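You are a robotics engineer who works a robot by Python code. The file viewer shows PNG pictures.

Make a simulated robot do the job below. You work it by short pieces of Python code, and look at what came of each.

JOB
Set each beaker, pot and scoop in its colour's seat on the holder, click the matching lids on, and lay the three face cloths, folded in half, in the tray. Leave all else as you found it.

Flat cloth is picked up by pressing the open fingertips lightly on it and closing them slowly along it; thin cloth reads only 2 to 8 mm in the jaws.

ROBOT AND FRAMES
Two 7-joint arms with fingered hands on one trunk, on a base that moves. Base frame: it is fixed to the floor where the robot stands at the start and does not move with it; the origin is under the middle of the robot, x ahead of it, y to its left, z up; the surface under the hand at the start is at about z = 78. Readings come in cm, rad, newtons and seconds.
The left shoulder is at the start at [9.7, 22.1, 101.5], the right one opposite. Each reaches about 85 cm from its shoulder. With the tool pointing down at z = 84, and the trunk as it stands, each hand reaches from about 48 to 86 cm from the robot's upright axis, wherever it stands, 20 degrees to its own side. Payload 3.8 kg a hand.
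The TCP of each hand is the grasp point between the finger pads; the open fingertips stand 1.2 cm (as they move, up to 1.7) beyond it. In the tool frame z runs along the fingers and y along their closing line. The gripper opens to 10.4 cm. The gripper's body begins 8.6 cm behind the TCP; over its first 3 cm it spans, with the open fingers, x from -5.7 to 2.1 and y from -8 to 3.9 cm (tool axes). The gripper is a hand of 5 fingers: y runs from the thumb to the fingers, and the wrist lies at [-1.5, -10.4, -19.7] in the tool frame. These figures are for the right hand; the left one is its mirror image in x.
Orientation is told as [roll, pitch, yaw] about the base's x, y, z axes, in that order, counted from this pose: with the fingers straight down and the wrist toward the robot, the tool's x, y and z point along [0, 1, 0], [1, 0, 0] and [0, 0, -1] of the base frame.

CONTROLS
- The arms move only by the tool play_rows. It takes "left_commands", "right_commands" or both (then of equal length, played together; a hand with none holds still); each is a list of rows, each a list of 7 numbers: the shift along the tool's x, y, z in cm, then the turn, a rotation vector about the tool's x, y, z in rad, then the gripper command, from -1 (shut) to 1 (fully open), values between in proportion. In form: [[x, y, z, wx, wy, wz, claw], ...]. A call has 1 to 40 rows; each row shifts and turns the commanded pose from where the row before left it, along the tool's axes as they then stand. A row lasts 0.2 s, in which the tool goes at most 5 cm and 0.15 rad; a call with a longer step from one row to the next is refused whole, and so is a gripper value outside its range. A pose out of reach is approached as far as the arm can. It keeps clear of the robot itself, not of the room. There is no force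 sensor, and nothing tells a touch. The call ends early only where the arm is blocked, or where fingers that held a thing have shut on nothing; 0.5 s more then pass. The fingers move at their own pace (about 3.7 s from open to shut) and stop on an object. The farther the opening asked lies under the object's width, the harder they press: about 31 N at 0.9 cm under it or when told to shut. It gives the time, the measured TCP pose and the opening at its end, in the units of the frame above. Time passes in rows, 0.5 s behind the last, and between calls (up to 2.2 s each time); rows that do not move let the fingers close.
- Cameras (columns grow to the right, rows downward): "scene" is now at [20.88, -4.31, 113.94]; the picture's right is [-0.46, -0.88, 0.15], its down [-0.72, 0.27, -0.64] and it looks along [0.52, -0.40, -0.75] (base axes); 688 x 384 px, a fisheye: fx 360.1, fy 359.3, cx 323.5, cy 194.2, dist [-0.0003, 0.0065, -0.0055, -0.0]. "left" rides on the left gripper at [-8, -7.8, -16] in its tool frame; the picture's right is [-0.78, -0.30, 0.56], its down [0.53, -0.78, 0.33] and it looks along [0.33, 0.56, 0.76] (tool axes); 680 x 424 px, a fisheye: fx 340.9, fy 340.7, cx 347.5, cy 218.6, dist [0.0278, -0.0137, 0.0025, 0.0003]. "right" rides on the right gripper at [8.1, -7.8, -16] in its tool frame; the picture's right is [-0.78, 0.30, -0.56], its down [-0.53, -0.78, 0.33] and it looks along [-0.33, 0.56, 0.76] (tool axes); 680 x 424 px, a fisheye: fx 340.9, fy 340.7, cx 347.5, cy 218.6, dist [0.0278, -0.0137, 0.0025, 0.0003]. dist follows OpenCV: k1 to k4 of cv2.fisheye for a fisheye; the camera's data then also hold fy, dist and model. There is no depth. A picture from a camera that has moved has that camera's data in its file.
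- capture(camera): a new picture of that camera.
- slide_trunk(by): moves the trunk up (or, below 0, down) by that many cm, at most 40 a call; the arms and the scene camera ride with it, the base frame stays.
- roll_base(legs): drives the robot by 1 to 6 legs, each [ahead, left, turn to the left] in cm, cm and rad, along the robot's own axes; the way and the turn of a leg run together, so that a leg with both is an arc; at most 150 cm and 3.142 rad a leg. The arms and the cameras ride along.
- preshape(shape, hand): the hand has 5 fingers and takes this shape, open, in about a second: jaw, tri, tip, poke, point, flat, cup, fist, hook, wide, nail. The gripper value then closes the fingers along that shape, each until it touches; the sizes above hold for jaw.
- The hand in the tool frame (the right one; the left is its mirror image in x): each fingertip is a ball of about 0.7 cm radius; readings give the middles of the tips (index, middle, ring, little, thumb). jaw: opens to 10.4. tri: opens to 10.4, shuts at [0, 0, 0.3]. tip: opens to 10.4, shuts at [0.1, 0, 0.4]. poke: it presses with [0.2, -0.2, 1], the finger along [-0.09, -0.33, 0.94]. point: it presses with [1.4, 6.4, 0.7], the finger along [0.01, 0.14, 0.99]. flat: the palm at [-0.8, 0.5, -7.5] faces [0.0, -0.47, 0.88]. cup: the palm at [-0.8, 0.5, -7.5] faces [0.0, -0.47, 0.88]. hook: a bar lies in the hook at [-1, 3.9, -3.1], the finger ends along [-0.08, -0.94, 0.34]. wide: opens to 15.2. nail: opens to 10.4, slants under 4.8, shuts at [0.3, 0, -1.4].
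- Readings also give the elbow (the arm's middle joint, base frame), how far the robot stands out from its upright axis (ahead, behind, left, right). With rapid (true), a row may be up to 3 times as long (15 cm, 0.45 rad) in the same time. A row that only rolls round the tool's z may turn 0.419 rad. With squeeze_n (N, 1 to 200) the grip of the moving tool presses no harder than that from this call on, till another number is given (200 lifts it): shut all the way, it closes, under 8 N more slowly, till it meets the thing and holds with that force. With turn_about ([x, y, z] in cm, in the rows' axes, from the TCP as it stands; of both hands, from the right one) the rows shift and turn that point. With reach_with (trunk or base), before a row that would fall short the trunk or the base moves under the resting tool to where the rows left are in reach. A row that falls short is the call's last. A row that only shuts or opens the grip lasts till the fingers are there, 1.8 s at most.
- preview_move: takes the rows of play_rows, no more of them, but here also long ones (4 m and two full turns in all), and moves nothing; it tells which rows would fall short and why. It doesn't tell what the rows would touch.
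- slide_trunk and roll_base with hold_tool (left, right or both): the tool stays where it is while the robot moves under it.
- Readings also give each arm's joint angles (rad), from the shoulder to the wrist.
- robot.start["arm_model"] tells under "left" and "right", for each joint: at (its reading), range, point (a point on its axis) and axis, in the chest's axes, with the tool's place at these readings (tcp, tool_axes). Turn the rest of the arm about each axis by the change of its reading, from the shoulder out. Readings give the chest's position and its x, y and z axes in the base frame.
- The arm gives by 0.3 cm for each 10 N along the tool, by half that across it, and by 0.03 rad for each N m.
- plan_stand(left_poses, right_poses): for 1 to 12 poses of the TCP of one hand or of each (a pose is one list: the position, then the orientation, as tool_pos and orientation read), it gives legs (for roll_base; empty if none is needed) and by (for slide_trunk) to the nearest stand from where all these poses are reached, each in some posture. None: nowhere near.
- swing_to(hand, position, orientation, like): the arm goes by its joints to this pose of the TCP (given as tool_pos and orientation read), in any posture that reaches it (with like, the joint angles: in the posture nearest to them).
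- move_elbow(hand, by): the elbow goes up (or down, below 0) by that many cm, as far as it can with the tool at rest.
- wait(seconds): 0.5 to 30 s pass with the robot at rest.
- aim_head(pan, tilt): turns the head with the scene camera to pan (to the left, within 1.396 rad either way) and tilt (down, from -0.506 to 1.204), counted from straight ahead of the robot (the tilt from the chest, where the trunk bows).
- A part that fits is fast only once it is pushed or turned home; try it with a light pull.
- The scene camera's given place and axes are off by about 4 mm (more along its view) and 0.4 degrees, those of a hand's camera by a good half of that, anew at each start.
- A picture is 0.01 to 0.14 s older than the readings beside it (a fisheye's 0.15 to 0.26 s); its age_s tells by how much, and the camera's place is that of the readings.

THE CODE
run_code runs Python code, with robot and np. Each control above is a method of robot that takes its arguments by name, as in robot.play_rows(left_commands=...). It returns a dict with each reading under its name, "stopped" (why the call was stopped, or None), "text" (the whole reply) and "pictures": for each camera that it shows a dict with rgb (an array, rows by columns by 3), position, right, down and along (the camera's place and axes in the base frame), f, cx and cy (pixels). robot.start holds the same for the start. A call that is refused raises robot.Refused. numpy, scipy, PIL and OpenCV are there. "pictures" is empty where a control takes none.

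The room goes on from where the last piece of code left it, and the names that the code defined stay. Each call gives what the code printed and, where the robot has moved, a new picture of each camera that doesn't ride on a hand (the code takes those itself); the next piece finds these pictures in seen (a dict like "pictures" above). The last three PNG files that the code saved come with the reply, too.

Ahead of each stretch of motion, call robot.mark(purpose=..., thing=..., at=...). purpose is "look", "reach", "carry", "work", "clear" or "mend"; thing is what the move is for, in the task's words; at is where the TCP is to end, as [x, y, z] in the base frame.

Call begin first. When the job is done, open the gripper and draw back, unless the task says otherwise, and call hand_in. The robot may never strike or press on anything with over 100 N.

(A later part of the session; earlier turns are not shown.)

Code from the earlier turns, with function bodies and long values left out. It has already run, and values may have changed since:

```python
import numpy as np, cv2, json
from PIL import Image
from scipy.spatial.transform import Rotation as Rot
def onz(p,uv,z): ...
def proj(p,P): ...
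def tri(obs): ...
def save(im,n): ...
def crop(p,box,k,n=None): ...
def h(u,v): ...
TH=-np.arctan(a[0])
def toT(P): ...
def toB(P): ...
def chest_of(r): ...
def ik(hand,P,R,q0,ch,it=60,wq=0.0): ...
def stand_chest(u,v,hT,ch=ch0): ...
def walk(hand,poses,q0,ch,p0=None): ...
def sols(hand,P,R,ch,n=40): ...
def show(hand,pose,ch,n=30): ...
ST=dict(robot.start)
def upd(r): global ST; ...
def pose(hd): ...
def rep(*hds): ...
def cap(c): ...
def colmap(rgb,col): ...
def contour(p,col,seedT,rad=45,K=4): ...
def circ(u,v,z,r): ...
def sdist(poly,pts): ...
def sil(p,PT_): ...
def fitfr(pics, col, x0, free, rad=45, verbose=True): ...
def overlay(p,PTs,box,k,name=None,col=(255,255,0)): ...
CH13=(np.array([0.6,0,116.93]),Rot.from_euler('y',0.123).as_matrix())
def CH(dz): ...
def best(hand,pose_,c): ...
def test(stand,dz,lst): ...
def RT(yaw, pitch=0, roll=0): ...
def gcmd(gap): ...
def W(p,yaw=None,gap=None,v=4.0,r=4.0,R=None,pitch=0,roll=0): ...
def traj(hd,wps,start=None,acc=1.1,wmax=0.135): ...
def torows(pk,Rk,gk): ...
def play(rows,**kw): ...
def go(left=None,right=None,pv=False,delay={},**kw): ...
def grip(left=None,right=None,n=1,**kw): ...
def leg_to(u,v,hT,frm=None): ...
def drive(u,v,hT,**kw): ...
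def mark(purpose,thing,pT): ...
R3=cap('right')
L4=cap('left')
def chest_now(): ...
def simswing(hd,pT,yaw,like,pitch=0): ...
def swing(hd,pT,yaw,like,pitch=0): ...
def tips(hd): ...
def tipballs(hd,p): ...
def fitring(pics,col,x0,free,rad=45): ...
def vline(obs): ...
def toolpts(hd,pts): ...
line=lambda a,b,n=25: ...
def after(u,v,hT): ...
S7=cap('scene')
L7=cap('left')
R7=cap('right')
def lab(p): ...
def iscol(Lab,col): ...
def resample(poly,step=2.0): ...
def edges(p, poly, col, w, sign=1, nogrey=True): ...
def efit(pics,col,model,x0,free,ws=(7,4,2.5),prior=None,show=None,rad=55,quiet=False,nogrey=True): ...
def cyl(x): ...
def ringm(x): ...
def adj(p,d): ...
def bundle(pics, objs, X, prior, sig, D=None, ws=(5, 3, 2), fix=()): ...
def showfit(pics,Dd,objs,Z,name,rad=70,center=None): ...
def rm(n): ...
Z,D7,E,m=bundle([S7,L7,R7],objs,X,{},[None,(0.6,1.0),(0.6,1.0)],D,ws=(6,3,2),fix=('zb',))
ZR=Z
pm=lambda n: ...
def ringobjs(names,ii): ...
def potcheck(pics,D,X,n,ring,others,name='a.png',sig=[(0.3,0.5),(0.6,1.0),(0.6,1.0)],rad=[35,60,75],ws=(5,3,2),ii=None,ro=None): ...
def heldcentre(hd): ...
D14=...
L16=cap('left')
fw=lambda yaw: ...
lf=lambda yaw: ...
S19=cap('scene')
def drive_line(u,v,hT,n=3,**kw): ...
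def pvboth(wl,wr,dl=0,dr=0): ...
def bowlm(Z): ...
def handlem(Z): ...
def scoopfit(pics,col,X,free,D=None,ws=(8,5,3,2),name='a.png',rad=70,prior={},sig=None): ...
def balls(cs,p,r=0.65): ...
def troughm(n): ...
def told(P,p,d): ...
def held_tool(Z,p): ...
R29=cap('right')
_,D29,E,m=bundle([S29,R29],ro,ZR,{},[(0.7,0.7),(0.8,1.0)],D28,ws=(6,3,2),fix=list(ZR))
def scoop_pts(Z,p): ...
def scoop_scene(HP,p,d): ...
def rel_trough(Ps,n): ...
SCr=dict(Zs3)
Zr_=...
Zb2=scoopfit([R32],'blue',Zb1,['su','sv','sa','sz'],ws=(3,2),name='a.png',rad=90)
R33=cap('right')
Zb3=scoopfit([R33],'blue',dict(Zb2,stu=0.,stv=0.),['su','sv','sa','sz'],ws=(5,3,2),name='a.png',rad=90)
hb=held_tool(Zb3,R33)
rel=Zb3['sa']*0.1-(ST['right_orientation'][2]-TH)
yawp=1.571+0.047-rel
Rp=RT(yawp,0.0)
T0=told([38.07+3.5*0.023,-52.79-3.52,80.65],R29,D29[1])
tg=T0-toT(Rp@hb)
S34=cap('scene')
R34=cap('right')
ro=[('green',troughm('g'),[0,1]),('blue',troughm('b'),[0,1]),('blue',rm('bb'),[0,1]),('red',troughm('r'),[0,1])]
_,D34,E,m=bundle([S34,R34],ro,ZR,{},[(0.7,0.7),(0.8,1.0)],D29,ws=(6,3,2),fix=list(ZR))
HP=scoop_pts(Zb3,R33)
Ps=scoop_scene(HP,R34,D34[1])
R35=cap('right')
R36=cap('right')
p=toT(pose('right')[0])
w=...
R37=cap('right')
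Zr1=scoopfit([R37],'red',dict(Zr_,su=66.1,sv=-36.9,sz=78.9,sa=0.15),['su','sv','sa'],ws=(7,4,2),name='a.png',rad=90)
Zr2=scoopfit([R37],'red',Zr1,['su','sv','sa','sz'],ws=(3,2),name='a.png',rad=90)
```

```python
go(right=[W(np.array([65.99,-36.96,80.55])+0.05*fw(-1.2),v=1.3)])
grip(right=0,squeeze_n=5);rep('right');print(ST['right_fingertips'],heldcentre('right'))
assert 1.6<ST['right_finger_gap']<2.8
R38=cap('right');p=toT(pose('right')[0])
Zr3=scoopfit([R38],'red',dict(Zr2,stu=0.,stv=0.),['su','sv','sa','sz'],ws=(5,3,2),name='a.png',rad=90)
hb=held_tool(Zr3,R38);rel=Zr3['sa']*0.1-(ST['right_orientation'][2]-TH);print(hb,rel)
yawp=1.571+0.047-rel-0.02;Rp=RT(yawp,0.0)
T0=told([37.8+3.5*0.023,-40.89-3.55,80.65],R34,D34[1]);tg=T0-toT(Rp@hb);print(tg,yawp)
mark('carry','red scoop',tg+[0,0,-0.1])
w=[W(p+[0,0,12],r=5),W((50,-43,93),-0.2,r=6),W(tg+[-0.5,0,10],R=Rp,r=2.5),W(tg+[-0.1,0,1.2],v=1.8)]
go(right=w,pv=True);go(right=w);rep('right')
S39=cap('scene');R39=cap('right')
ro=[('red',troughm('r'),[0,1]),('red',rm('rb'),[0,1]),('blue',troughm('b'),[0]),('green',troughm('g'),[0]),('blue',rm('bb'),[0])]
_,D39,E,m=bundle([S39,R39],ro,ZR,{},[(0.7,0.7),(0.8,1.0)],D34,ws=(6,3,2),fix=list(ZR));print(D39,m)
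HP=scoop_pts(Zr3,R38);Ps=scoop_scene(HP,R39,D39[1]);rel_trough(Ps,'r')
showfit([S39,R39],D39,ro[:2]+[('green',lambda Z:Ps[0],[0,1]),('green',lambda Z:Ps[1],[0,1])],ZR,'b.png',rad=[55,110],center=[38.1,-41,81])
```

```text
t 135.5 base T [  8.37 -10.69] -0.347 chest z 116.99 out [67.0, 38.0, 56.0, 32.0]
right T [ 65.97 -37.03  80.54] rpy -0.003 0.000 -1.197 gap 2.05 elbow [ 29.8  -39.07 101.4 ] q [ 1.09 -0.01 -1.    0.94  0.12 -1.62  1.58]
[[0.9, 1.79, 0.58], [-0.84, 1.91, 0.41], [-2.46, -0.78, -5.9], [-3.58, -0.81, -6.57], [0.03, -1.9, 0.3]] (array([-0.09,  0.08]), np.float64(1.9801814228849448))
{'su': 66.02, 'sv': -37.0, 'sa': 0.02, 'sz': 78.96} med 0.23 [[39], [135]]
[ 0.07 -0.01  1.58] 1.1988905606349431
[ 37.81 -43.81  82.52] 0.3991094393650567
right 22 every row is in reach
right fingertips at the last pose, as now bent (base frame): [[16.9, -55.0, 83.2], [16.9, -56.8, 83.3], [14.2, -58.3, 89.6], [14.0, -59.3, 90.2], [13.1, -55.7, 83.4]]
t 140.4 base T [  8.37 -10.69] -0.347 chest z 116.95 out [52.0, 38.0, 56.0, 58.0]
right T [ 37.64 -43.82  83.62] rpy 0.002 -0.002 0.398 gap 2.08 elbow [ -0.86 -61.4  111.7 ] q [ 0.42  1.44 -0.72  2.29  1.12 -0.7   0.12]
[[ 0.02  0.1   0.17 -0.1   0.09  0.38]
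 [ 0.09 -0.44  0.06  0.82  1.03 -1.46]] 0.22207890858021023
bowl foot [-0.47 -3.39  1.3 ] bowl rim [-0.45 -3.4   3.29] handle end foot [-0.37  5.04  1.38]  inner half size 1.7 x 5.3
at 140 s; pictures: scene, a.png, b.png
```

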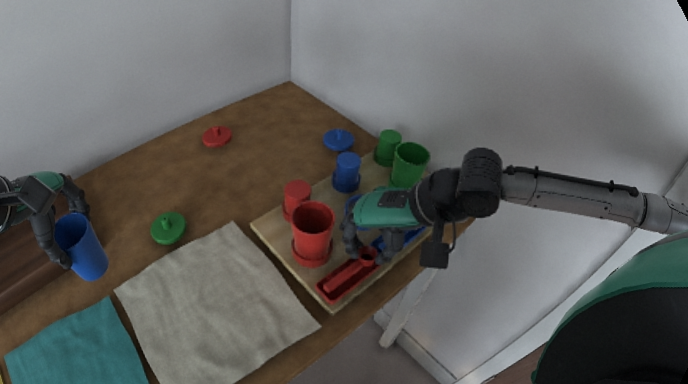

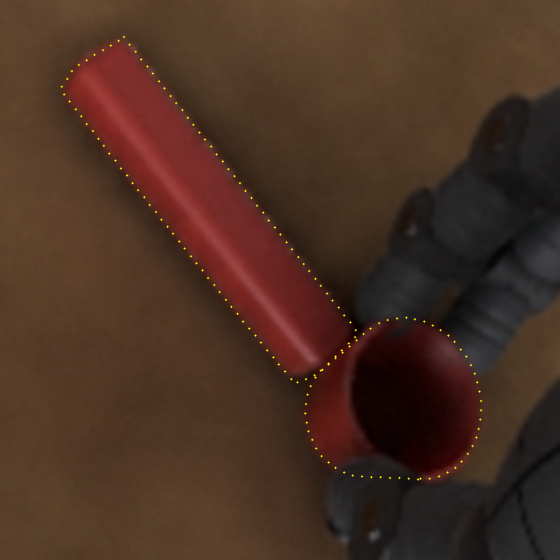

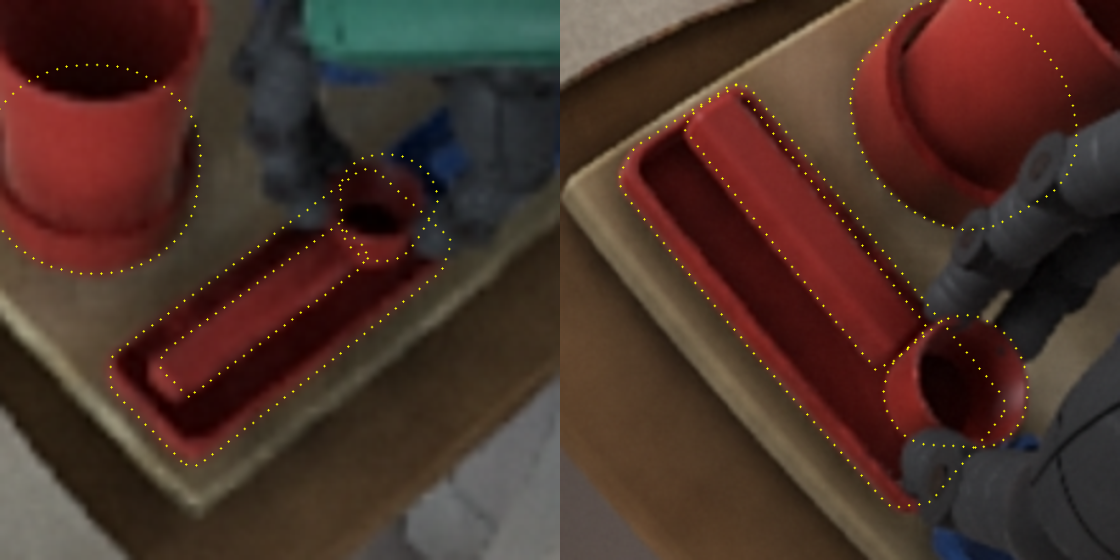

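```python
p=toT(pose('right')[0])
go(right=[W(p+[0.38,-0.25,-0.4],v=0.6,r=0.2),W(p+[0.38,-0.25,-1.5],v=0.6)]);rep('right')
R40=cap('right')
mark('clear','red scoop',p+[-1,0,5])
grip(right=3.7)
R41=cap('right')
save(np.hstack([crop(R40,(190,130,450,380),3),crop(R41,(190,130,450,380),3)]),'a.png')
c=stand_chest(7,-19.5,-0.75,CH13)
for ps in [(22,-49,84,0.2),(20,-48,80,0.2),(24,-50,88,0.0)]: show('right',ps,c,n=25)
```

```text
t 141.2 base T [  8.37 -10.69] -0.347 chest z 116.96 out [52.0, 38.0, 56.0, 58.0]
right T [ 38.09 -44.08  82.24] rpy 0.000 -0.004 0.397 gap 2.11 elbow [ -0.58 -61.26 110.49] q [ 0.41  1.4  -0.73  2.25  1.09 -0.7   0.1 ]
(22, -49, 84, 0.2) 0
(20, -48, 80, 0.2) 19
    [-0.38  0.19 -0.07  2.49  0.57 -1.47 -0.68] [-16.63 -34.95  89.9 ] 0.03
    [-0.39 -0.22  0.01  2.49  0.39 -1.64 -1.01] [ -8.87 -26.35  90.19] 0.03
    [-0.33  0.6  -0.17  2.49  0.69 -1.24 -0.37] [-21.58 -45.11  93.28] 0.03
    [-0.19  0.97 -0.34  2.49  0.73 -1.02 -0.08] [-22.77 -54.04  99.05] 0.03
    [-0.07  1.11 -0.48  2.49  0.73 -0.92  0.05] [-22.25 -57.42 102.09] 0.03
    [ 0.84  1.35 -1.42  2.49  0.65 -0.71  0.4 ] [-18.95 -63.54 109.67] 0.03
    [-0.32  0.62 -0.18  2.49 -2.45  1.23  2.79] [-21.75 -45.63  93.55] 0.03
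    [-0.25  0.86 -0.28  2.49 -2.41  1.09  2.97] [-22.77 -51.47  97.1 ] 0.03
    [ 0.52  1.32 -1.09  2.49 -2.46  0.75 -2.82] [-19.92 -62.4  107.96] 0.03
    [-1.11  2.02  0.5   2.49 -2.79  0.51 -2.15] [-12.   -67.13 118.57] 0.03
(24, -50, 88, 0.0) 0
at 143 s; pictures: scene, a.png
```

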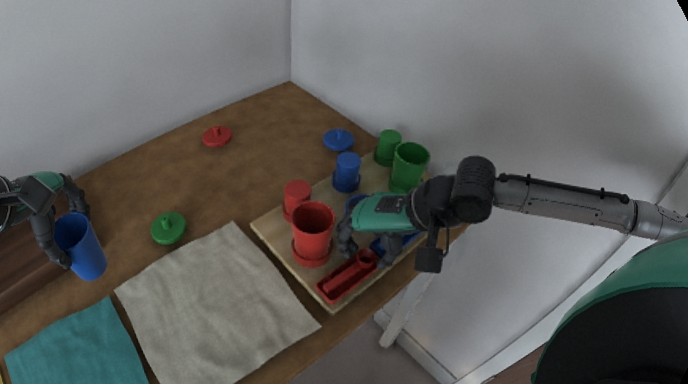

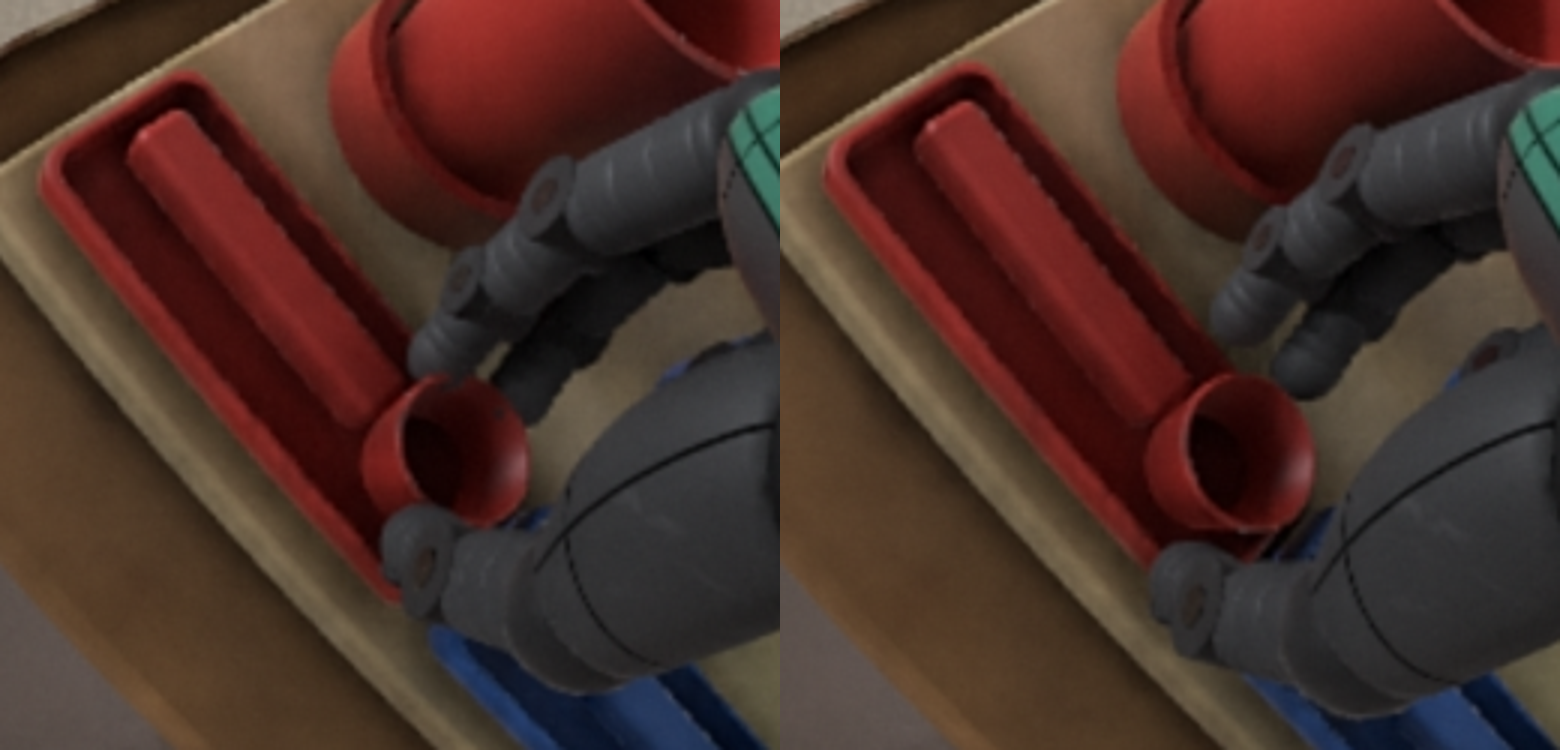

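```python
def rel2T(a,l,z):
    x,y,hh=ST['robot x, y, heading'];return toT(np.array([x,y,0])+Rot.from_euler('z',hh).apply([a,l,z]))
pk=rel2T(31.3,-12.5,85);yk=ST['robot x, y, heading'][2]-TH+1.15;print(pk,yk)
mark('clear','red scoop',pk)
p=toT(pose('right')[0])
go(right=[W(p+[0,0,2.5],r=1.5),W(p+[-1.5,0,5])]);rep('right')
q1=simswing('right',pk,yk,[-0.1,0.6,-0.25,2.45,0.9,-1.4,-0.5])
```

```text
[ 33.56 -33.09  85.  ] 0.8027693272517195
t 144.0 base T [  8.37 -10.69] -0.347 chest z 116.95 out [52.0, 38.0, 56.0, 58.0]
right T [ 36.58 -44.05  87.15] rpy 0.001 -0.002 0.398 gap 3.66 elbow [ -2.   -61.61 115.4 ] q [ 0.45  1.57 -0.67  2.37  1.24 -0.69  0.12]
[-0.09  0.64 -0.14  2.47  0.96 -1.44 -0.47] 1.78440794238957e-05
  tcp [ 36.54 -44.03  87.16] wrist [ 27.48 -49.48 106.87] elbow [ -1.95 -61.55 115.36] z axis [ 0.  0. -1.]
  tcp [ 36.53 -41.2   86.42] wrist [ 28.17 -47.4  106.22] elbow [ -1.02 -61.46 112.1 ] z axis [-0.   -0.01 -1.  ]
  tcp [ 36.44 -38.76  85.98] wrist [ 28.61 -45.58 105.8 ] elbow [ -0.39 -60.89 108.8 ] z axis [-0.   -0.01 -1.  ]
  tcp [ 36.29 -36.75  85.77] wrist [ 28.83 -44.07 105.54] elbow [ -0.07 -59.84 105.55] z axis [ 0.01 -0.01 -1.  ]
  tcp [ 36.07 -35.18  85.69] wrist [ 28.87 -42.91 105.41] elbow [ -0.06 -58.34 102.43] z axis [ 0.02 -0.01 -1.  ]
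  tcp [ 35.74 -34.07  85.65] wrist [ 28.75 -42.1  105.32] elbow [ -0.34 -56.41  99.51] z axis [ 0.02 -0.01 -1.  ]
  tcp [ 35.26 -33.38  85.57] wrist [ 28.46 -41.65 105.21] elbow [ -0.87 -54.08  96.88] z axis [ 0.02 -0.01 -1.  ]
  tcp [ 34.55 -33.08  85.37] wrist [ 28.01 -41.51 105.03] elbow [ -1.61 -51.41  94.59] z axis [ 0.02 -0.01 -1.  ]
  tcp [ 33.56 -33.09  85.  ] wrist [ 27.38 -41.66 104.72] elbow [ -2.52 -48.43  92.7 ] z axis [ 0. -0. -1.]
at 144 s; pictures: scene
```

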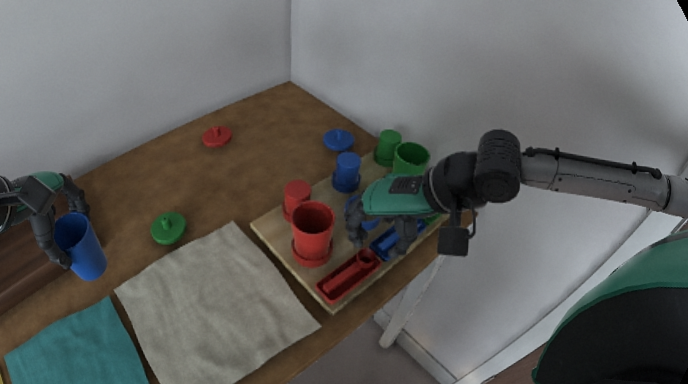

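```python
pk=rel2T(31.7,-12.5,86.3)
swing('right',pk,yk,q1);rep('right');after(6.8,-19.7,-0.75)
mark('carry','blue beaker',(50,-36,95))
drive_line(6.8,-19.7,-0.75,1);upd(robot.aim_head(pan=0.05,tilt=0.75));rep()
S42=cap('scene');L42=cap('left');R42=cap('right')
crop(S42,(150,90,480,340),4,'a.png');crop(R42,(0,0,680,424),2,'b.png');
```

```text
t 146.1 base T [  8.37 -10.69] -0.347 chest z 116.98 out [52.0, 38.0, 56.0, 48.0]
right T [ 33.92 -33.21  86.25] rpy 0.000 0.000 0.803 gap 3.66 elbow [ -1.55 -49.52  93.1 ] q [-0.04  0.67 -0.14  2.47  0.99 -1.46 -0.43]
left_tool_pos [ 52.82 -36.85  95.13]
right_tool_pos [ 21.48 -50.42  86.25]
left_elbow [ 52.12   5.28 114.7 ]
right_elbow [-17.54 -51.53  93.1 ]
legs [[3.38, -8.56, -0.4]] took 2.1
t 149.4 base T [  7.6  -19.89] -0.752 chest z 116.97 out [52.0, 35.0, 56.0, 48.0]
left T [ 53.   -36.63  95.1 ] rpy 0.002 -0.004 -0.963 gap 5.45 elbow [ 52.26   5.52 114.7 ] q [ 1.49  1.28 -1.41  2.32  0.99 -1.16  0.93]
right T [ 21.7  -50.23  86.23] rpy 0.000 0.000 0.400 gap 3.66 elbow [-17.34 -51.33  93.21] q [-0.04  0.67 -0.14  2.47  0.99 -1.46 -0.43]
at 149 s; pictures: scene, a.png, b.png
```

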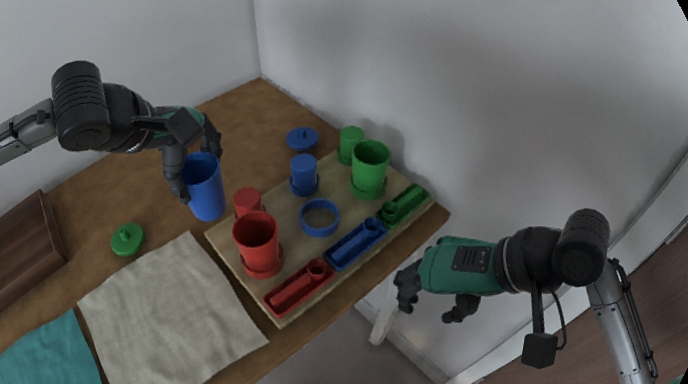

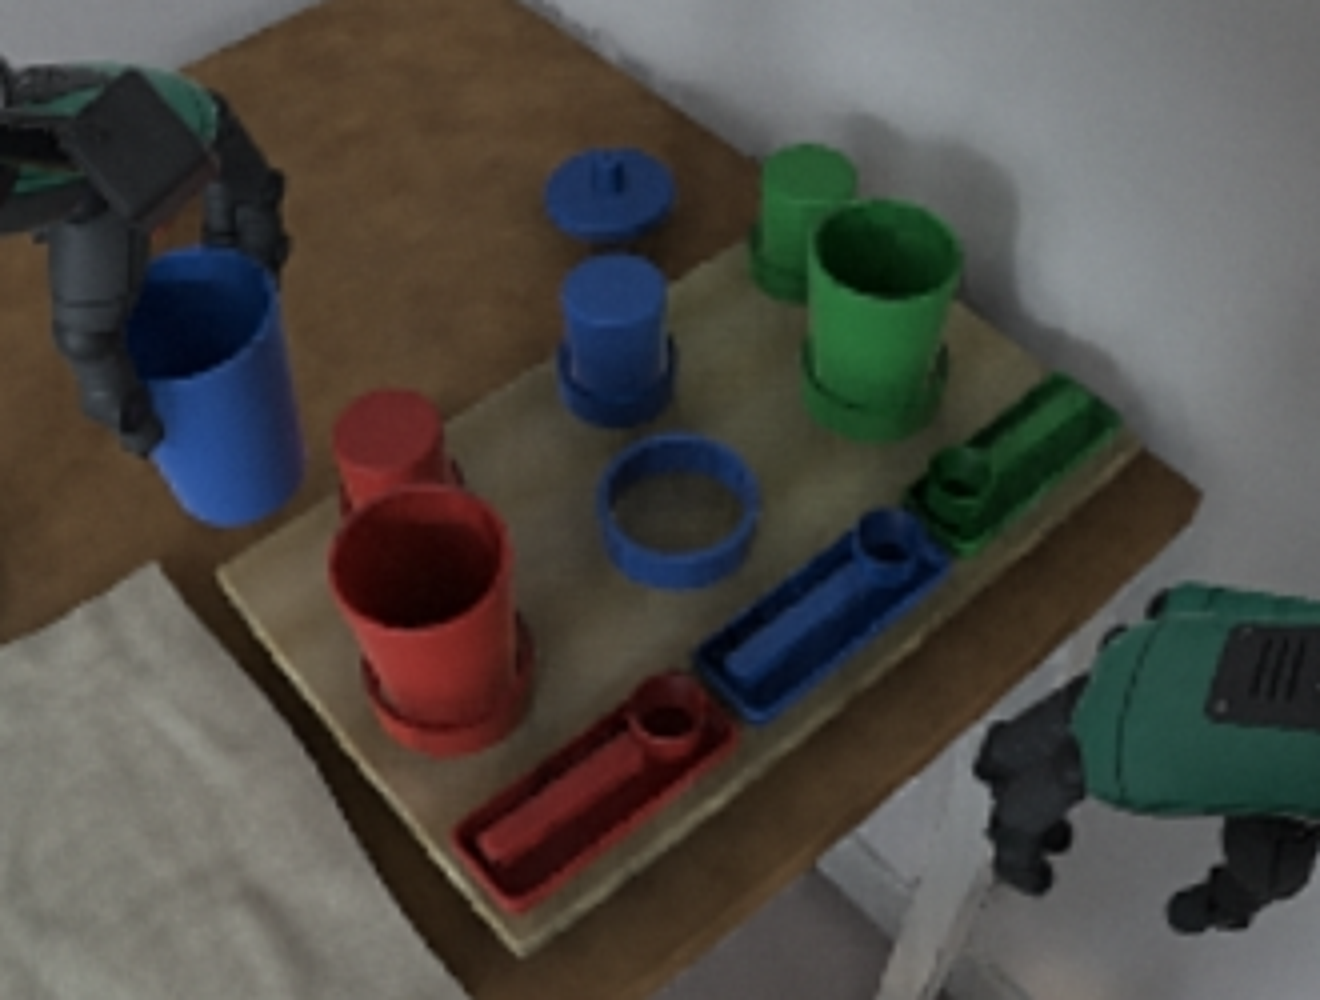

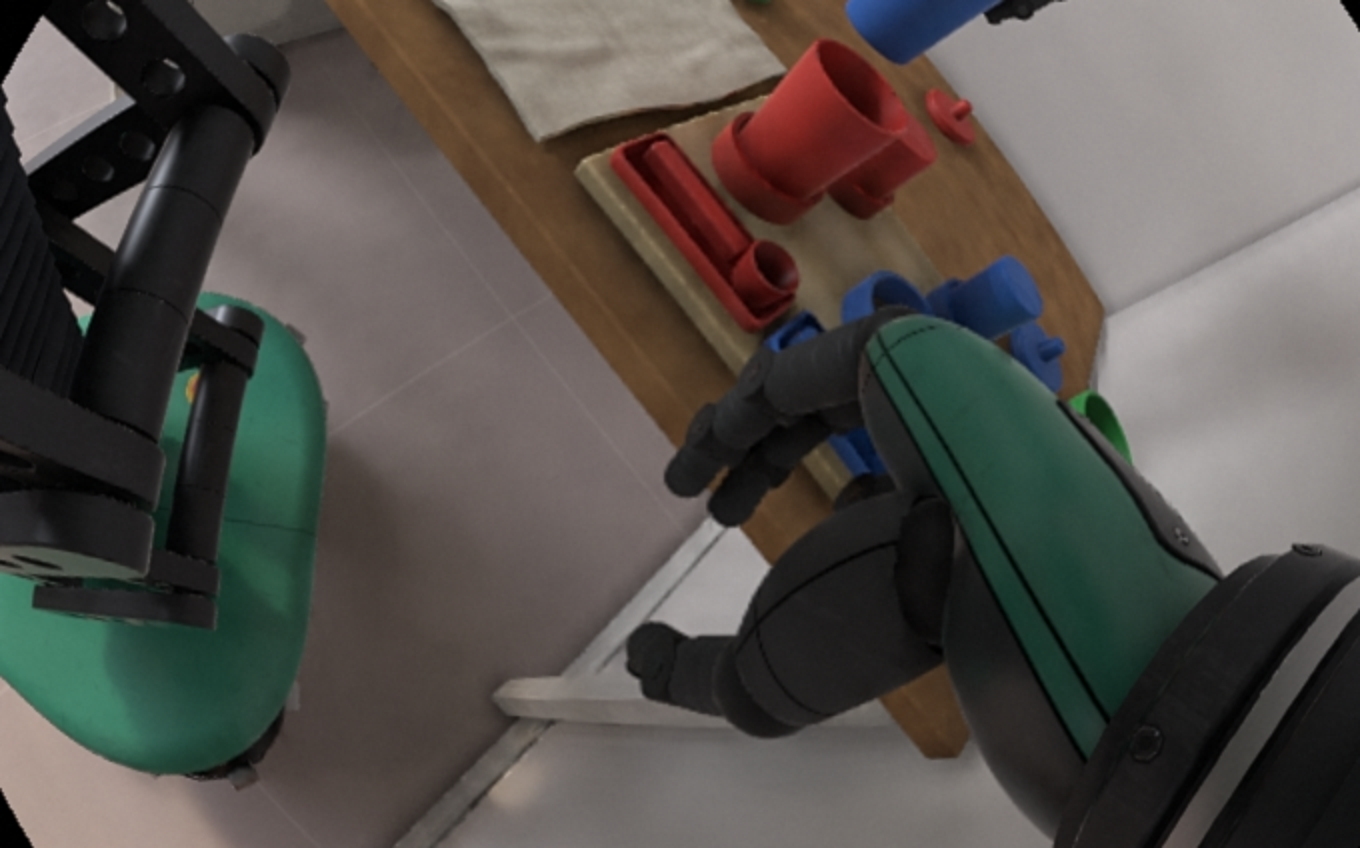

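```python
ro=[('red',troughm('r'),[0,1]),('blue',troughm('b'),[0,1]),('blue',rm('bb'),[0,1]),('green',troughm('g'),[0,1]),('green',rm('gb'),[0])]
_,D42,E,m=bundle([S42,L42],ro,ZR,{},[(0.7,0.7),(0.8,1.0)],D14,ws=(7,4,2),fix=list(ZR));print(D42,m)
c,_=heldcentre('left');off=c[0]*lf(-0.85)+c[1]*fw(-0.85);print(c)
tgt=np.array([ZR['bbu'],ZR['bbv'],0])-off-[0.2,0.2,0];print(tgt)
mark('carry','blue beaker',tgt+[0,0,86.7])
w=[W((52,-45,96),r=4),W(tgt+[0,0,95],-0.85,r=3),W(tgt+[0,0,89.2],v=1.8)]
go(left=w);rep('left')
S43=cap('scene');L43=cap('left')
X=dict(ZR);X.update(bu=ZR['bbu'],bv=ZR['bbv'],bz=82.2,h=8.45,r0=2.52,r1=3.28,btu=0,btv=0)
def potcheck2(pics,D,X,n,ring,extra,name='a.png',sig=None,rad=[45,100],ws=(7,4,2)):
    col={'r':'red','b':'blue','g':'green'}[n];ii=list(range(len(pics)))
    fx=[k for k in X if k not in (n+'u',n+'v',n+'z',n+'tu',n+'tv')]
    objs=[(col,pm(n),ii)]+ringobjs([ring],ii)+extra
    Z,Dd,E,m=bundle(pics,objs,X,{n+'tu':0.15,n+'tv':0.15},sig or [(0.3,0.5),(0.6,1.0)],D,ws=ws,fix=fx)
    top=Z['zb']+Z['h'+ring[1]]
    print('bottom minus ring: du %.2f dv %.2f, above ring top %.2f, tilt %.3f %.3f, med %.2f'%(Z[n+'u']-Z[ring+'u'],Z[n+'v']-Z[ring+'v'],Z[n+'z']-top,Z[n+'tu']*0.1,Z[n+'tv']*0.1,m),[[len(e) for e in Es] for Es in E]);print(Dd)
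    showfit(pics,Dd,objs,Z,name,rad=rad,center=[Z[ring+'u'],Z[ring+'v'],top+1.5]);return Z,Dd
TR=[('red',troughm('r'),[0,1]),('blue',troughm('b'),[0,1]),('green',troughm('g'),[0,1])]
Z43,D43=potcheck2([S43,L43],D42,X,'b','bb',TR)
```

```text
[[-0.12  0.14  0.39 -0.07  0.15  0.18]
 [ 0.77  0.56 -0.2   0.5   0.8  -0.64]] 0.23126581997182372
[ 0.15 -0.16]
[ 45.62 -51.89   0.  ]
t 151.9 base T [  7.6  -19.89] -0.752 chest z 116.96 out [57.0, 35.0, 42.0, 48.0]
left T [ 45.53 -51.95  89.23] rpy -0.005 0.000 -0.853 gap 5.45 elbow [ 53.63 -13.11 110.3 ] q [ 1.44  0.62 -1.53  1.96  0.72 -1.35  1.32]
bottom minus ring: du -0.21 dv -0.29, above ring top 0.77, tilt 0.001 -0.005, med 0.24 [[40, 30], [31, 44], [41, 20], [70, 143], [35, 112]]
[[ 0.02  0.01  0.03 -0.11  0.1   0.22]
 [ 0.33  0.45 -0.42  0.08 -0.1  -1.39]]
at 152 s; pictures: scene, a.png
```

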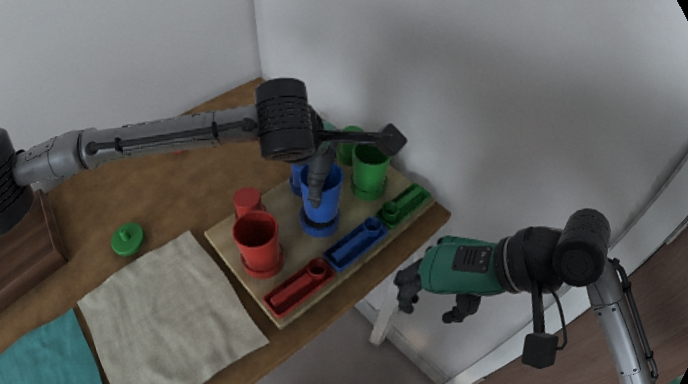

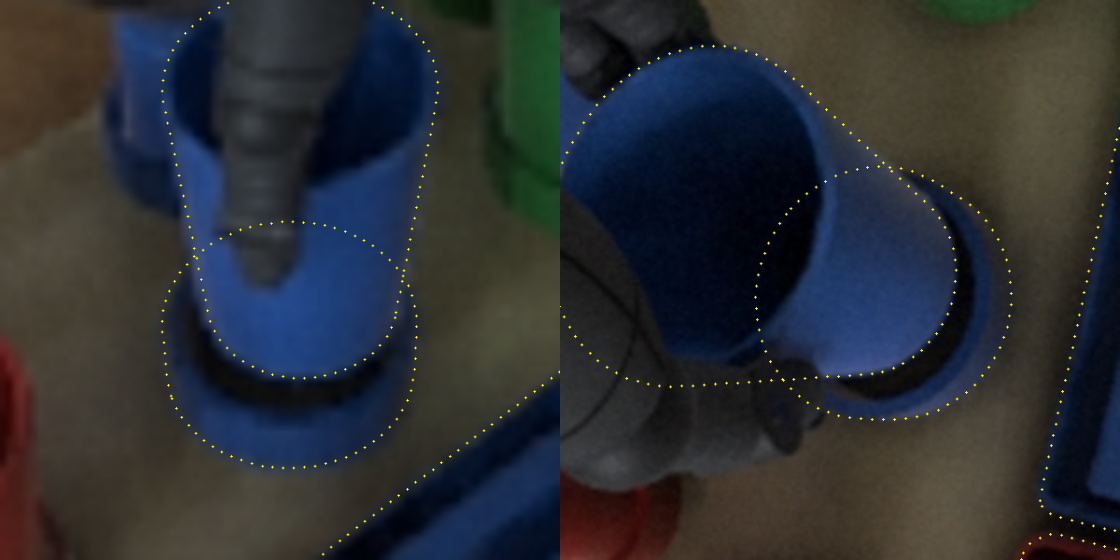

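```python
p=toT(pose('left')[0])
go(left=[W(p+[0.2,0.28,-0.35],v=0.6,r=0.2),W([p[0]+0.2,p[1]+0.28,86.58],v=0.8)]);rep('left')
S44=cap('scene');L44=cap('left')
def around(p,PT_,r,size=420):
    c=proj(p,toB(PT_)).astype(int);return cv2.resize(np.array(Image.fromarray(p['rgb']).crop((c[0]-r,c[1]-r,c[0]+r,c[1]+r))),(size,size),interpolation=cv2.INTER_CUBIC)
save(np.hstack([around(S44,[45.8,-51.5,84],45),around(L44,[45.8,-51.5,84],100)]),'a.png')
G=[65.6,-21.8,79];Rl=[83,-42,79];B=[64,-62.5,79]
save(np.vstack([np.hstack([around(L4,G,40),around(L16,G,60),around(R3,G,28),around(S42,G,22)]),np.hstack([around(R42,Rl,20),around(L16,Rl,42),around(L7,B,35),around(R7,B,35)])]),'b.png')
```

```text
t 153.2 base T [  7.6  -19.89] -0.752 chest z 116.96 out [57.0, 35.0, 42.0, 48.0]
left T [ 45.77 -51.68  86.68] rpy -0.005 -0.002 -0.851 gap 5.45 elbow [ 53.47 -12.75 109.2 ] q [ 1.4   0.62 -1.55  1.94  0.67 -1.31  1.33]
at 153 s; pictures: scene, a.png, b.png
```

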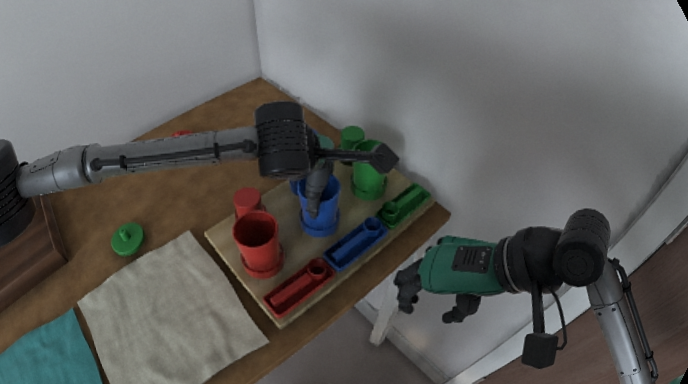

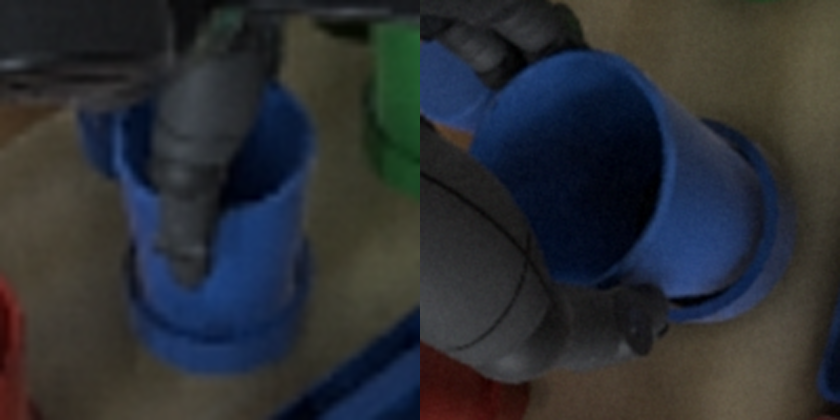

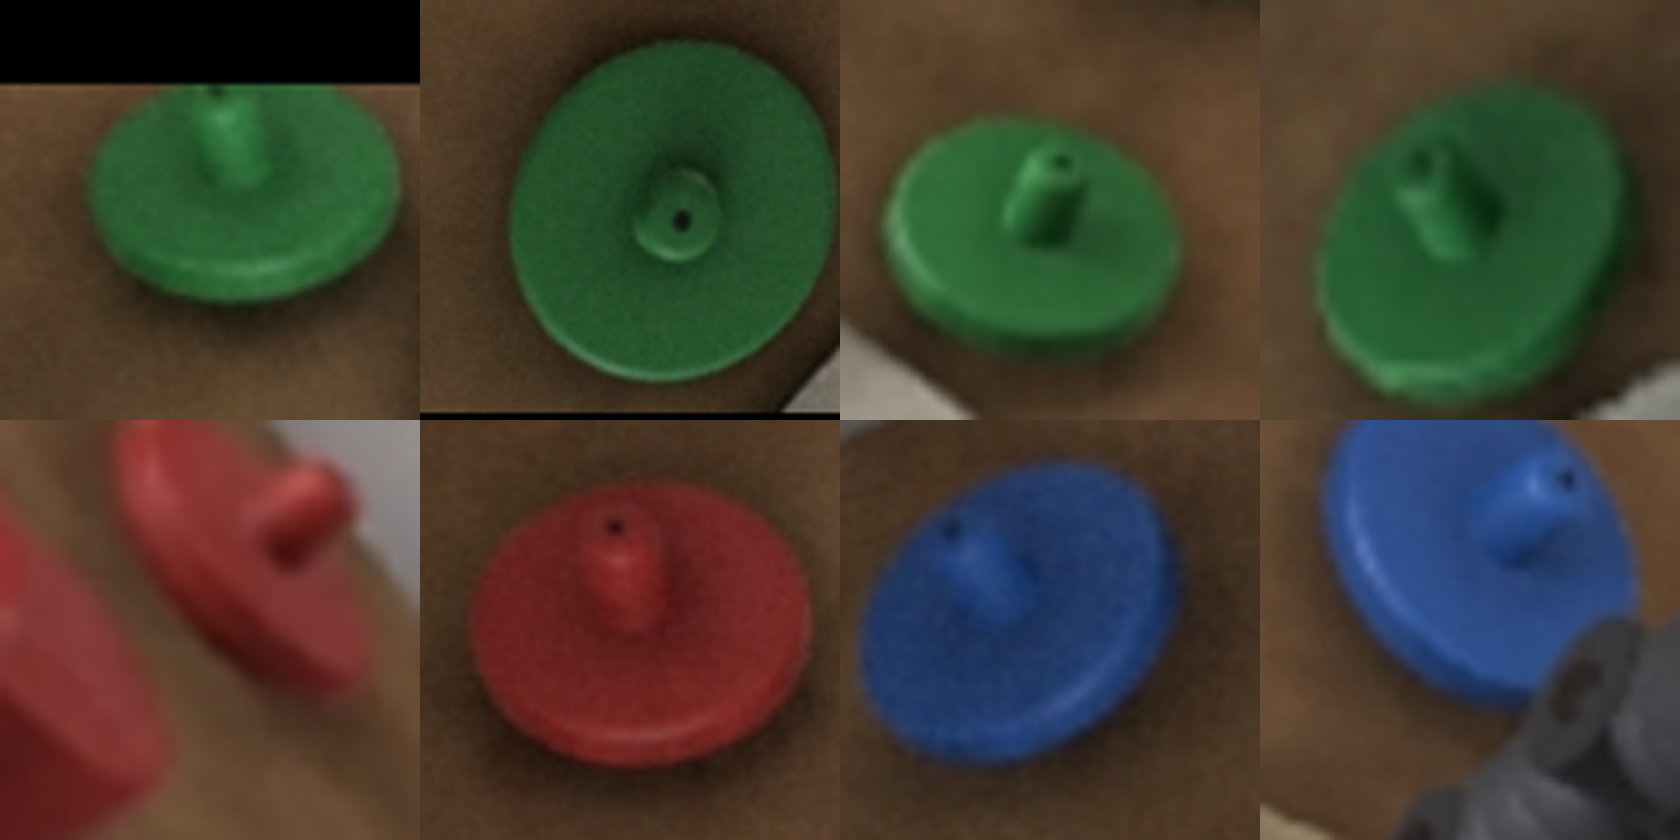

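```python
def lidm(Z): 
    R=Rot.from_rotvec([-Z.get('ltv',0)*0.1,Z.get('ltu',0)*0.1,0]).as_matrix();c=0.08
    return np.vstack([circ(0,0,0,Z['lr']-c),circ(0,0,c,Z['lr']),circ(0,0,Z['lh']-c,Z['lr']),circ(0,0,Z['lh'],Z['lr']-c)])@R.T+[Z['lu'],Z['lv'],Z['lz']]
pics=[S7,L7,R7]
LZ={}
Z,Dd,E,m=bundle(pics,[('blue',lidm,[0,1,2])],dict(lu=64,lv=-62.5,lz=78.3,lh=0.8,lr=3.4),{},[None]*3,D7,ws=(8,5,3,2));print(Z,m,[[len(e) for e in Es] for Es in E]);LZ['b']=Z
showfit(pics,Dd,[('blue',lidm,[0,1,2])],Z,'a.png',rad=[22,40,40])
Q=[adj(p,d) for p,d in zip(pics,D7)]
def darkspot(p,uv,r=4):
    g=cv2.GaussianBlur(p['rgb'].astype(np.float32).sum(2),(0,0),0.8);u,v=int(round(uv[0])),int(round(uv[1]));s=g[v-r:v+r+1,u-r:u+r+1];j,i=np.unravel_index(s.argmin(),s.shape);v,u=v-r+j,u-r+i
    return (u+0.5*(g[v,u-1]-g[v,u+1])/(g[v,u-1]-2*g[v,u]+g[v,u+1]),v+0.5*(g[v-1,u]-g[v+1,u])/(g[v-1,u]-2*g[v,u]+g[v+1,u]))
a=darkspot(L7,h(764,166),2);b=darkspot(R7,h(747,304),2);X_,e=tri([(Q[1],a),(Q[2],b)]);print('hole',toT(X_),e)
# table height seen by the same cameras, from the blue scoop
scoopfit(Q,'blue',dict(SCr,su=66.1,sv=-50.1,sz=78,sa=8.8),['su','sv','sa','sz'],ws=(6,3,2),name='b.png',rad=50)
for n,col,g in (('g','green',(65.8,-21.6)),('r','red',(83,-42))):
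    Z,Dd,E,m=bundle([S42,S19],[(col,lidm,[0,1])],dict(LZ['b'],lu=g[0],lv=g[1]),{},[None]*2,np.array([D42[0],D14[0]]),ws=(6,3,2),fix=('lz','lh','lr'));print(Z,m);LZ[n]=Z
```

```text
{'lu': np.float64(65.40773168591991), 'lv': np.float64(-62.76953120975515), 'lz': np.float64(78.21704593951245), 'lh': np.float64(1.03539364191555), 'lr': np.float64(3.4760437049721857)} 0.21325879815167995 [[24, 82, 72]]
hole [ 65.39 -62.76  81.38] [array([-0.1, -0.1]), array([-0.1,  0.1])]
{'su': 66.14, 'sv': -50.11, 'sa': 8.78, 'sz': 77.92} med 0.22 [[17, 42, 38], [38, 29, 63]]
{'lu': np.float64(65.65240201820363), 'lv': np.float64(-21.40181978728717), 'lz': np.float64(78.21704593951245), 'lh': np.float64(1.03539364191555), 'lr': np.float64(3.4760437049721857)} 0.2227903885308708
{'lu': np.float64(83.43090404271024), 'lv': np.float64(-41.64586395150089), 'lz': np.float64(78.21704593951245), 'lh': np.float64(1.03539364191555), 'lr': np.float64(3.4760437049721857)} 0.22517746700827967
at 153 s; pictures: a.png, b.png
```

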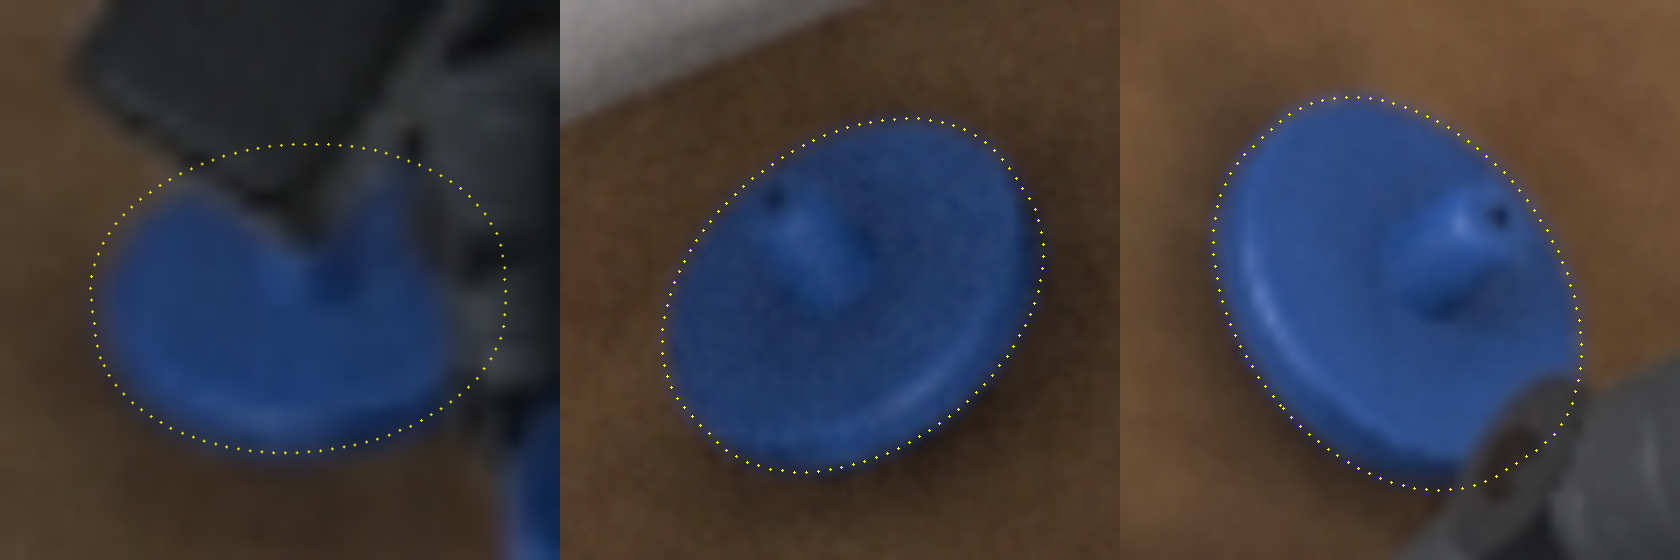

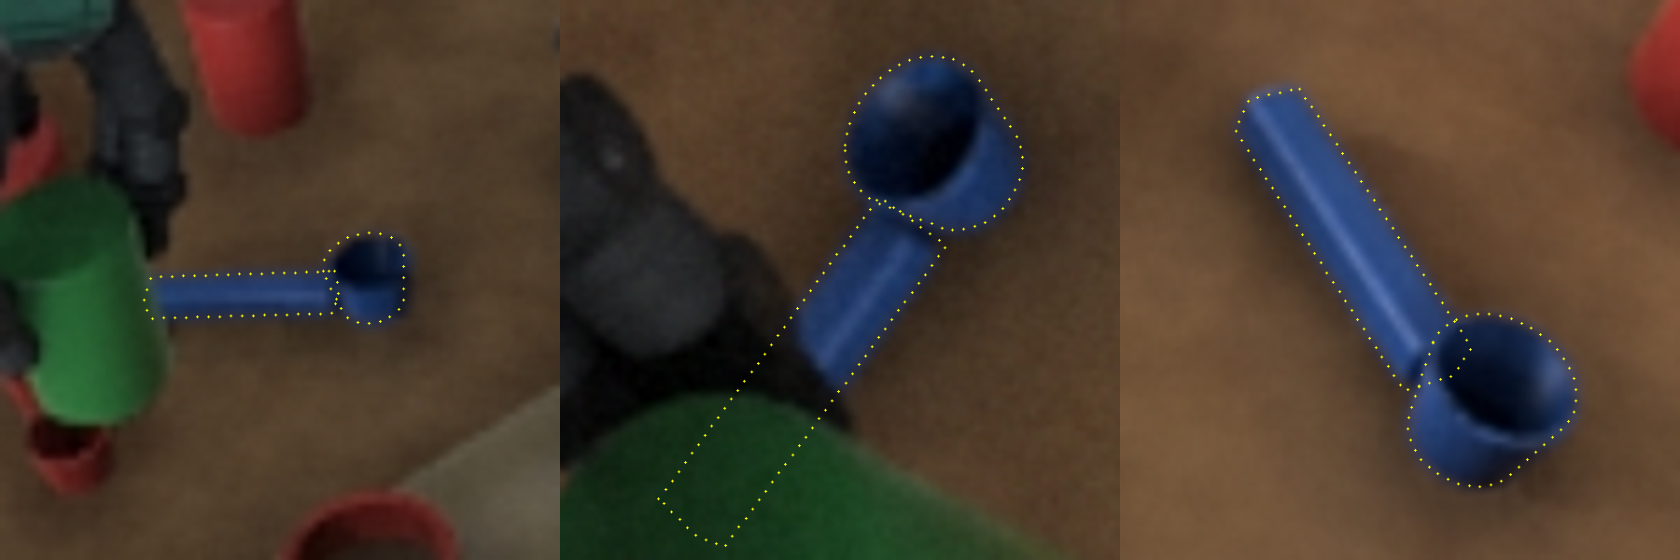

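```python
BK_told={'b':toT(pose('left')[0]+pose('left')[1]@np.r_[heldcentre('left')[0],0])};print(BK_told)
mark('clear','blue beaker',(45.8,-51.7,92))
grip(left=7.6)
p=toT(pose('left')[0])
mark('reach','blue lid',(65.0,-63.15,80.95))
w=[W(p+[0,0,5.5],r=3),W((57,-58,91.5),-0.8,4.0,r=6),W((65.0,-63.15,88),-0.75,r=2),W((65.0,-63.15,84.5),v=2.5)]
go(left=w,pv=True);go(left=w);rep('left')
L45=cap('left');S45=cap('scene')
def lidfit(pics,col,X,free,D=None,ws=(8,4,2),name='a.png',rad=80,prior={},sig=None):
    ii=list(range(len(pics)));objs=[(col,lidm,ii)]
    Z,Dd,E,m=bundle(pics,objs,X,prior,sig or [None]*len(pics),D,ws=ws,fix=[k for k in X if k not in free])
    print({k:round(float(Z[k]),2) for k in free},'med %.2f'%m,[[len(e) for e in Es] for Es in E])
    if name: showfit(pics,Dd,objs,Z,name,rad=rad)
    return Z
Zl=lidfit([L45],'blue',dict(LZ['b'],lu=65.0,lv=-63.15,lz=78.7),['lu','lv'])
Zl=lidfit([L45],'blue',Zl,['lu','lv','lz'],ws=(3,2))
hp=proj(L45,toB([Zl['lu'],Zl['lv'],Zl['lz']+3.16]));a=darkspot(L45,hp,5);print(hp,a,toT(onz(L45,a,Zl['lz']+3.16)))
```

```text
{'b': array([ 45.74, -51.41,  86.68])}
left 11 every row is in reach
left fingertips at the last pose, as now bent (base frame): [[32.3, -89.4, 84.1], [33.9, -88.8, 84.1], [33.4, -83.4, 90.1], [34.5, -83.0, 90.8], [29.7, -80.7, 84.2]]
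t 157.2 base T [  7.6  -19.89] -0.752 chest z 117.0 out [78.0, 35.0, 34.0, 48.0]
left T [ 65.08 -63.08  84.49] rpy 0.004 0.003 -0.749 gap 3.93 elbow [ 48.23 -24.03 109.29] q [ 1.43  0.2  -1.44  0.78  0.9  -0.93  0.76]
{'lu': 64.5, 'lv': -63.18} med 0.37 [[106]]
{'lu': 64.72, 'lv': -63.18, 'lz': 78.35} med 0.20 [[105]]
[383.98 290.52] (np.float64(383.6312566995621), np.float64(290.4879447221756)) [ 64.75 -63.18  81.51]
at 157 s; pictures: scene, a.png
```

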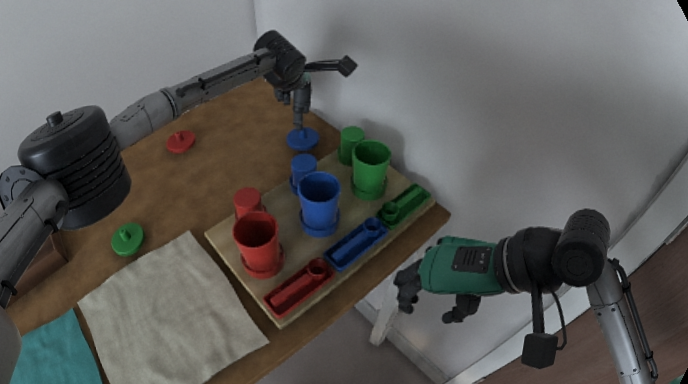

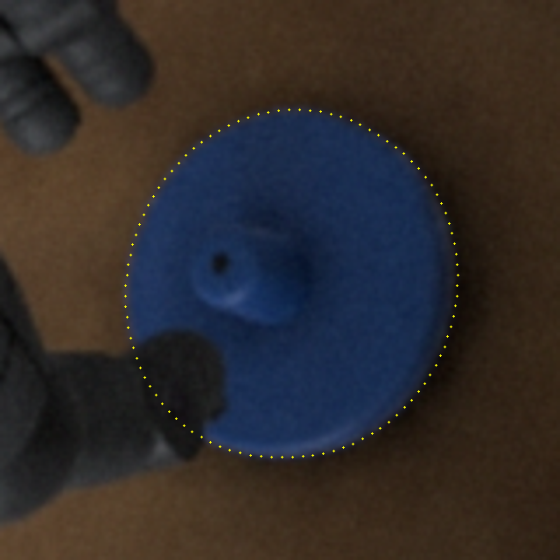

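```python
go(left=[W((64.65,-63.18,83.3),v=1.2,r=0.5),W((64.65,-63.18,80.75),v=1.2)]);rep('left')
grip(left=0,squeeze_n=12);rep('left');print(ST['left_fingertips'],heldcentre('left'))
assert 0.4<ST['left_finger_gap']<2.0
L46=cap('left');p=toT(pose('left')[0])
Zl0=lidfit([L46],'blue',Zl,['lu','lv','lz'],ws=(5,3,2),name='a.png')
mark('carry','blue lid',(45.75,-51.45,90))
c=heldcentre('left')[0];tg=BK_told['b']-c[0]*lf(-0.85)-c[1]*fw(-0.85);tg[2]=0;print(tg)
go(left=[W(p+[0,0,12],r=5),W(tg+[0,0,95],-0.85,r=2),W(tg+[0,0,93.6],v=1.5)]);rep('left')
S47=cap('scene');L47=cap('left');R47=cap('right')
save(np.hstack([around(S47,[45.8,-51.5,88],50,560),around(L47,[45.5,-51.8,88],110,560),around(R47,[45.8,-51.5,88],60,560)]),'b.png')
```

```text
t 158.4 base T [  7.6  -19.89] -0.752 chest z 117.01 out [78.0, 35.0, 34.0, 48.0]
left T [ 64.55 -63.18  81.02] rpy 0.004 0.003 -0.749 gap 3.99 elbow [ 47.03 -24.82 107.71] q [ 1.37  0.15 -1.45  0.7   0.87 -0.87  0.76]
t 160.5 base T [  7.6 -19.9] -0.752 chest z 117.0 out [76.0, 35.0, 34.0, 48.0]
left T [ 64.5  -63.19  81.07] rpy 0.004 0.003 -0.750 gap 0.4 elbow [ 47.03 -24.82 107.71] q [ 1.37  0.15 -1.45  0.7   0.87 -0.87  0.76]
[[-0.79, 0.62, 0.45], [0.93, 0.94, 0.52], [2.33, -0.75, -5.99], [3.66, -0.78, -6.63], [0.04, -1.31, 0.39]] (array([ 0.23, -0.08]), np.float64(1.2403065360101149))
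Traceback (most recent call last):
  File "code67", line 4, in <module>
    assert 0.4<ST['left_finger_gap']<2.0
           ^^^^^^^^^^^^^^^^^^^^^^^^^^^^^
AssertionError
at 160 s; pictures: scene
```

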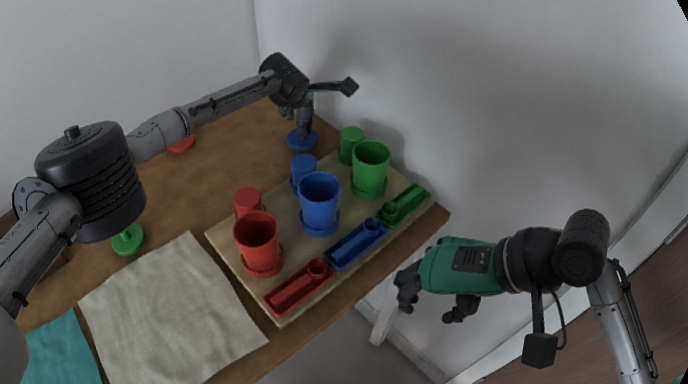

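```python
L46=cap('left');S46=cap('scene');p=toT(pose('left')[0])
Zl0=lidfit([L46],'blue',dict(Zl,lz=78.6),['lu','lv','lz'],ws=(6,3,2),name='a.png')
save(np.hstack([around(L46,p,50,700),around(S46,p,25,700)]),'b.png')
hp=proj(L46,toB([Zl0['lu'],Zl0['lv'],Zl0['lz']+3.16]));a=darkspot(L46,hp,5);print(hp,a,[toT(onz(L46,a,z)) for z in (81.5,82)])
```

```text
{'lu': 64.82, 'lv': -63.14, 'lz': 78.42} med 0.21 [[58]]
[343.18 279.65] (np.float64(342.81157015264034), np.float64(279.24260181188583)) [array([ 64.91, -63.15,  81.5 ]), array([ 64.54, -63.18,  82.  ])]
at 160 s; pictures: a.png, b.png
```

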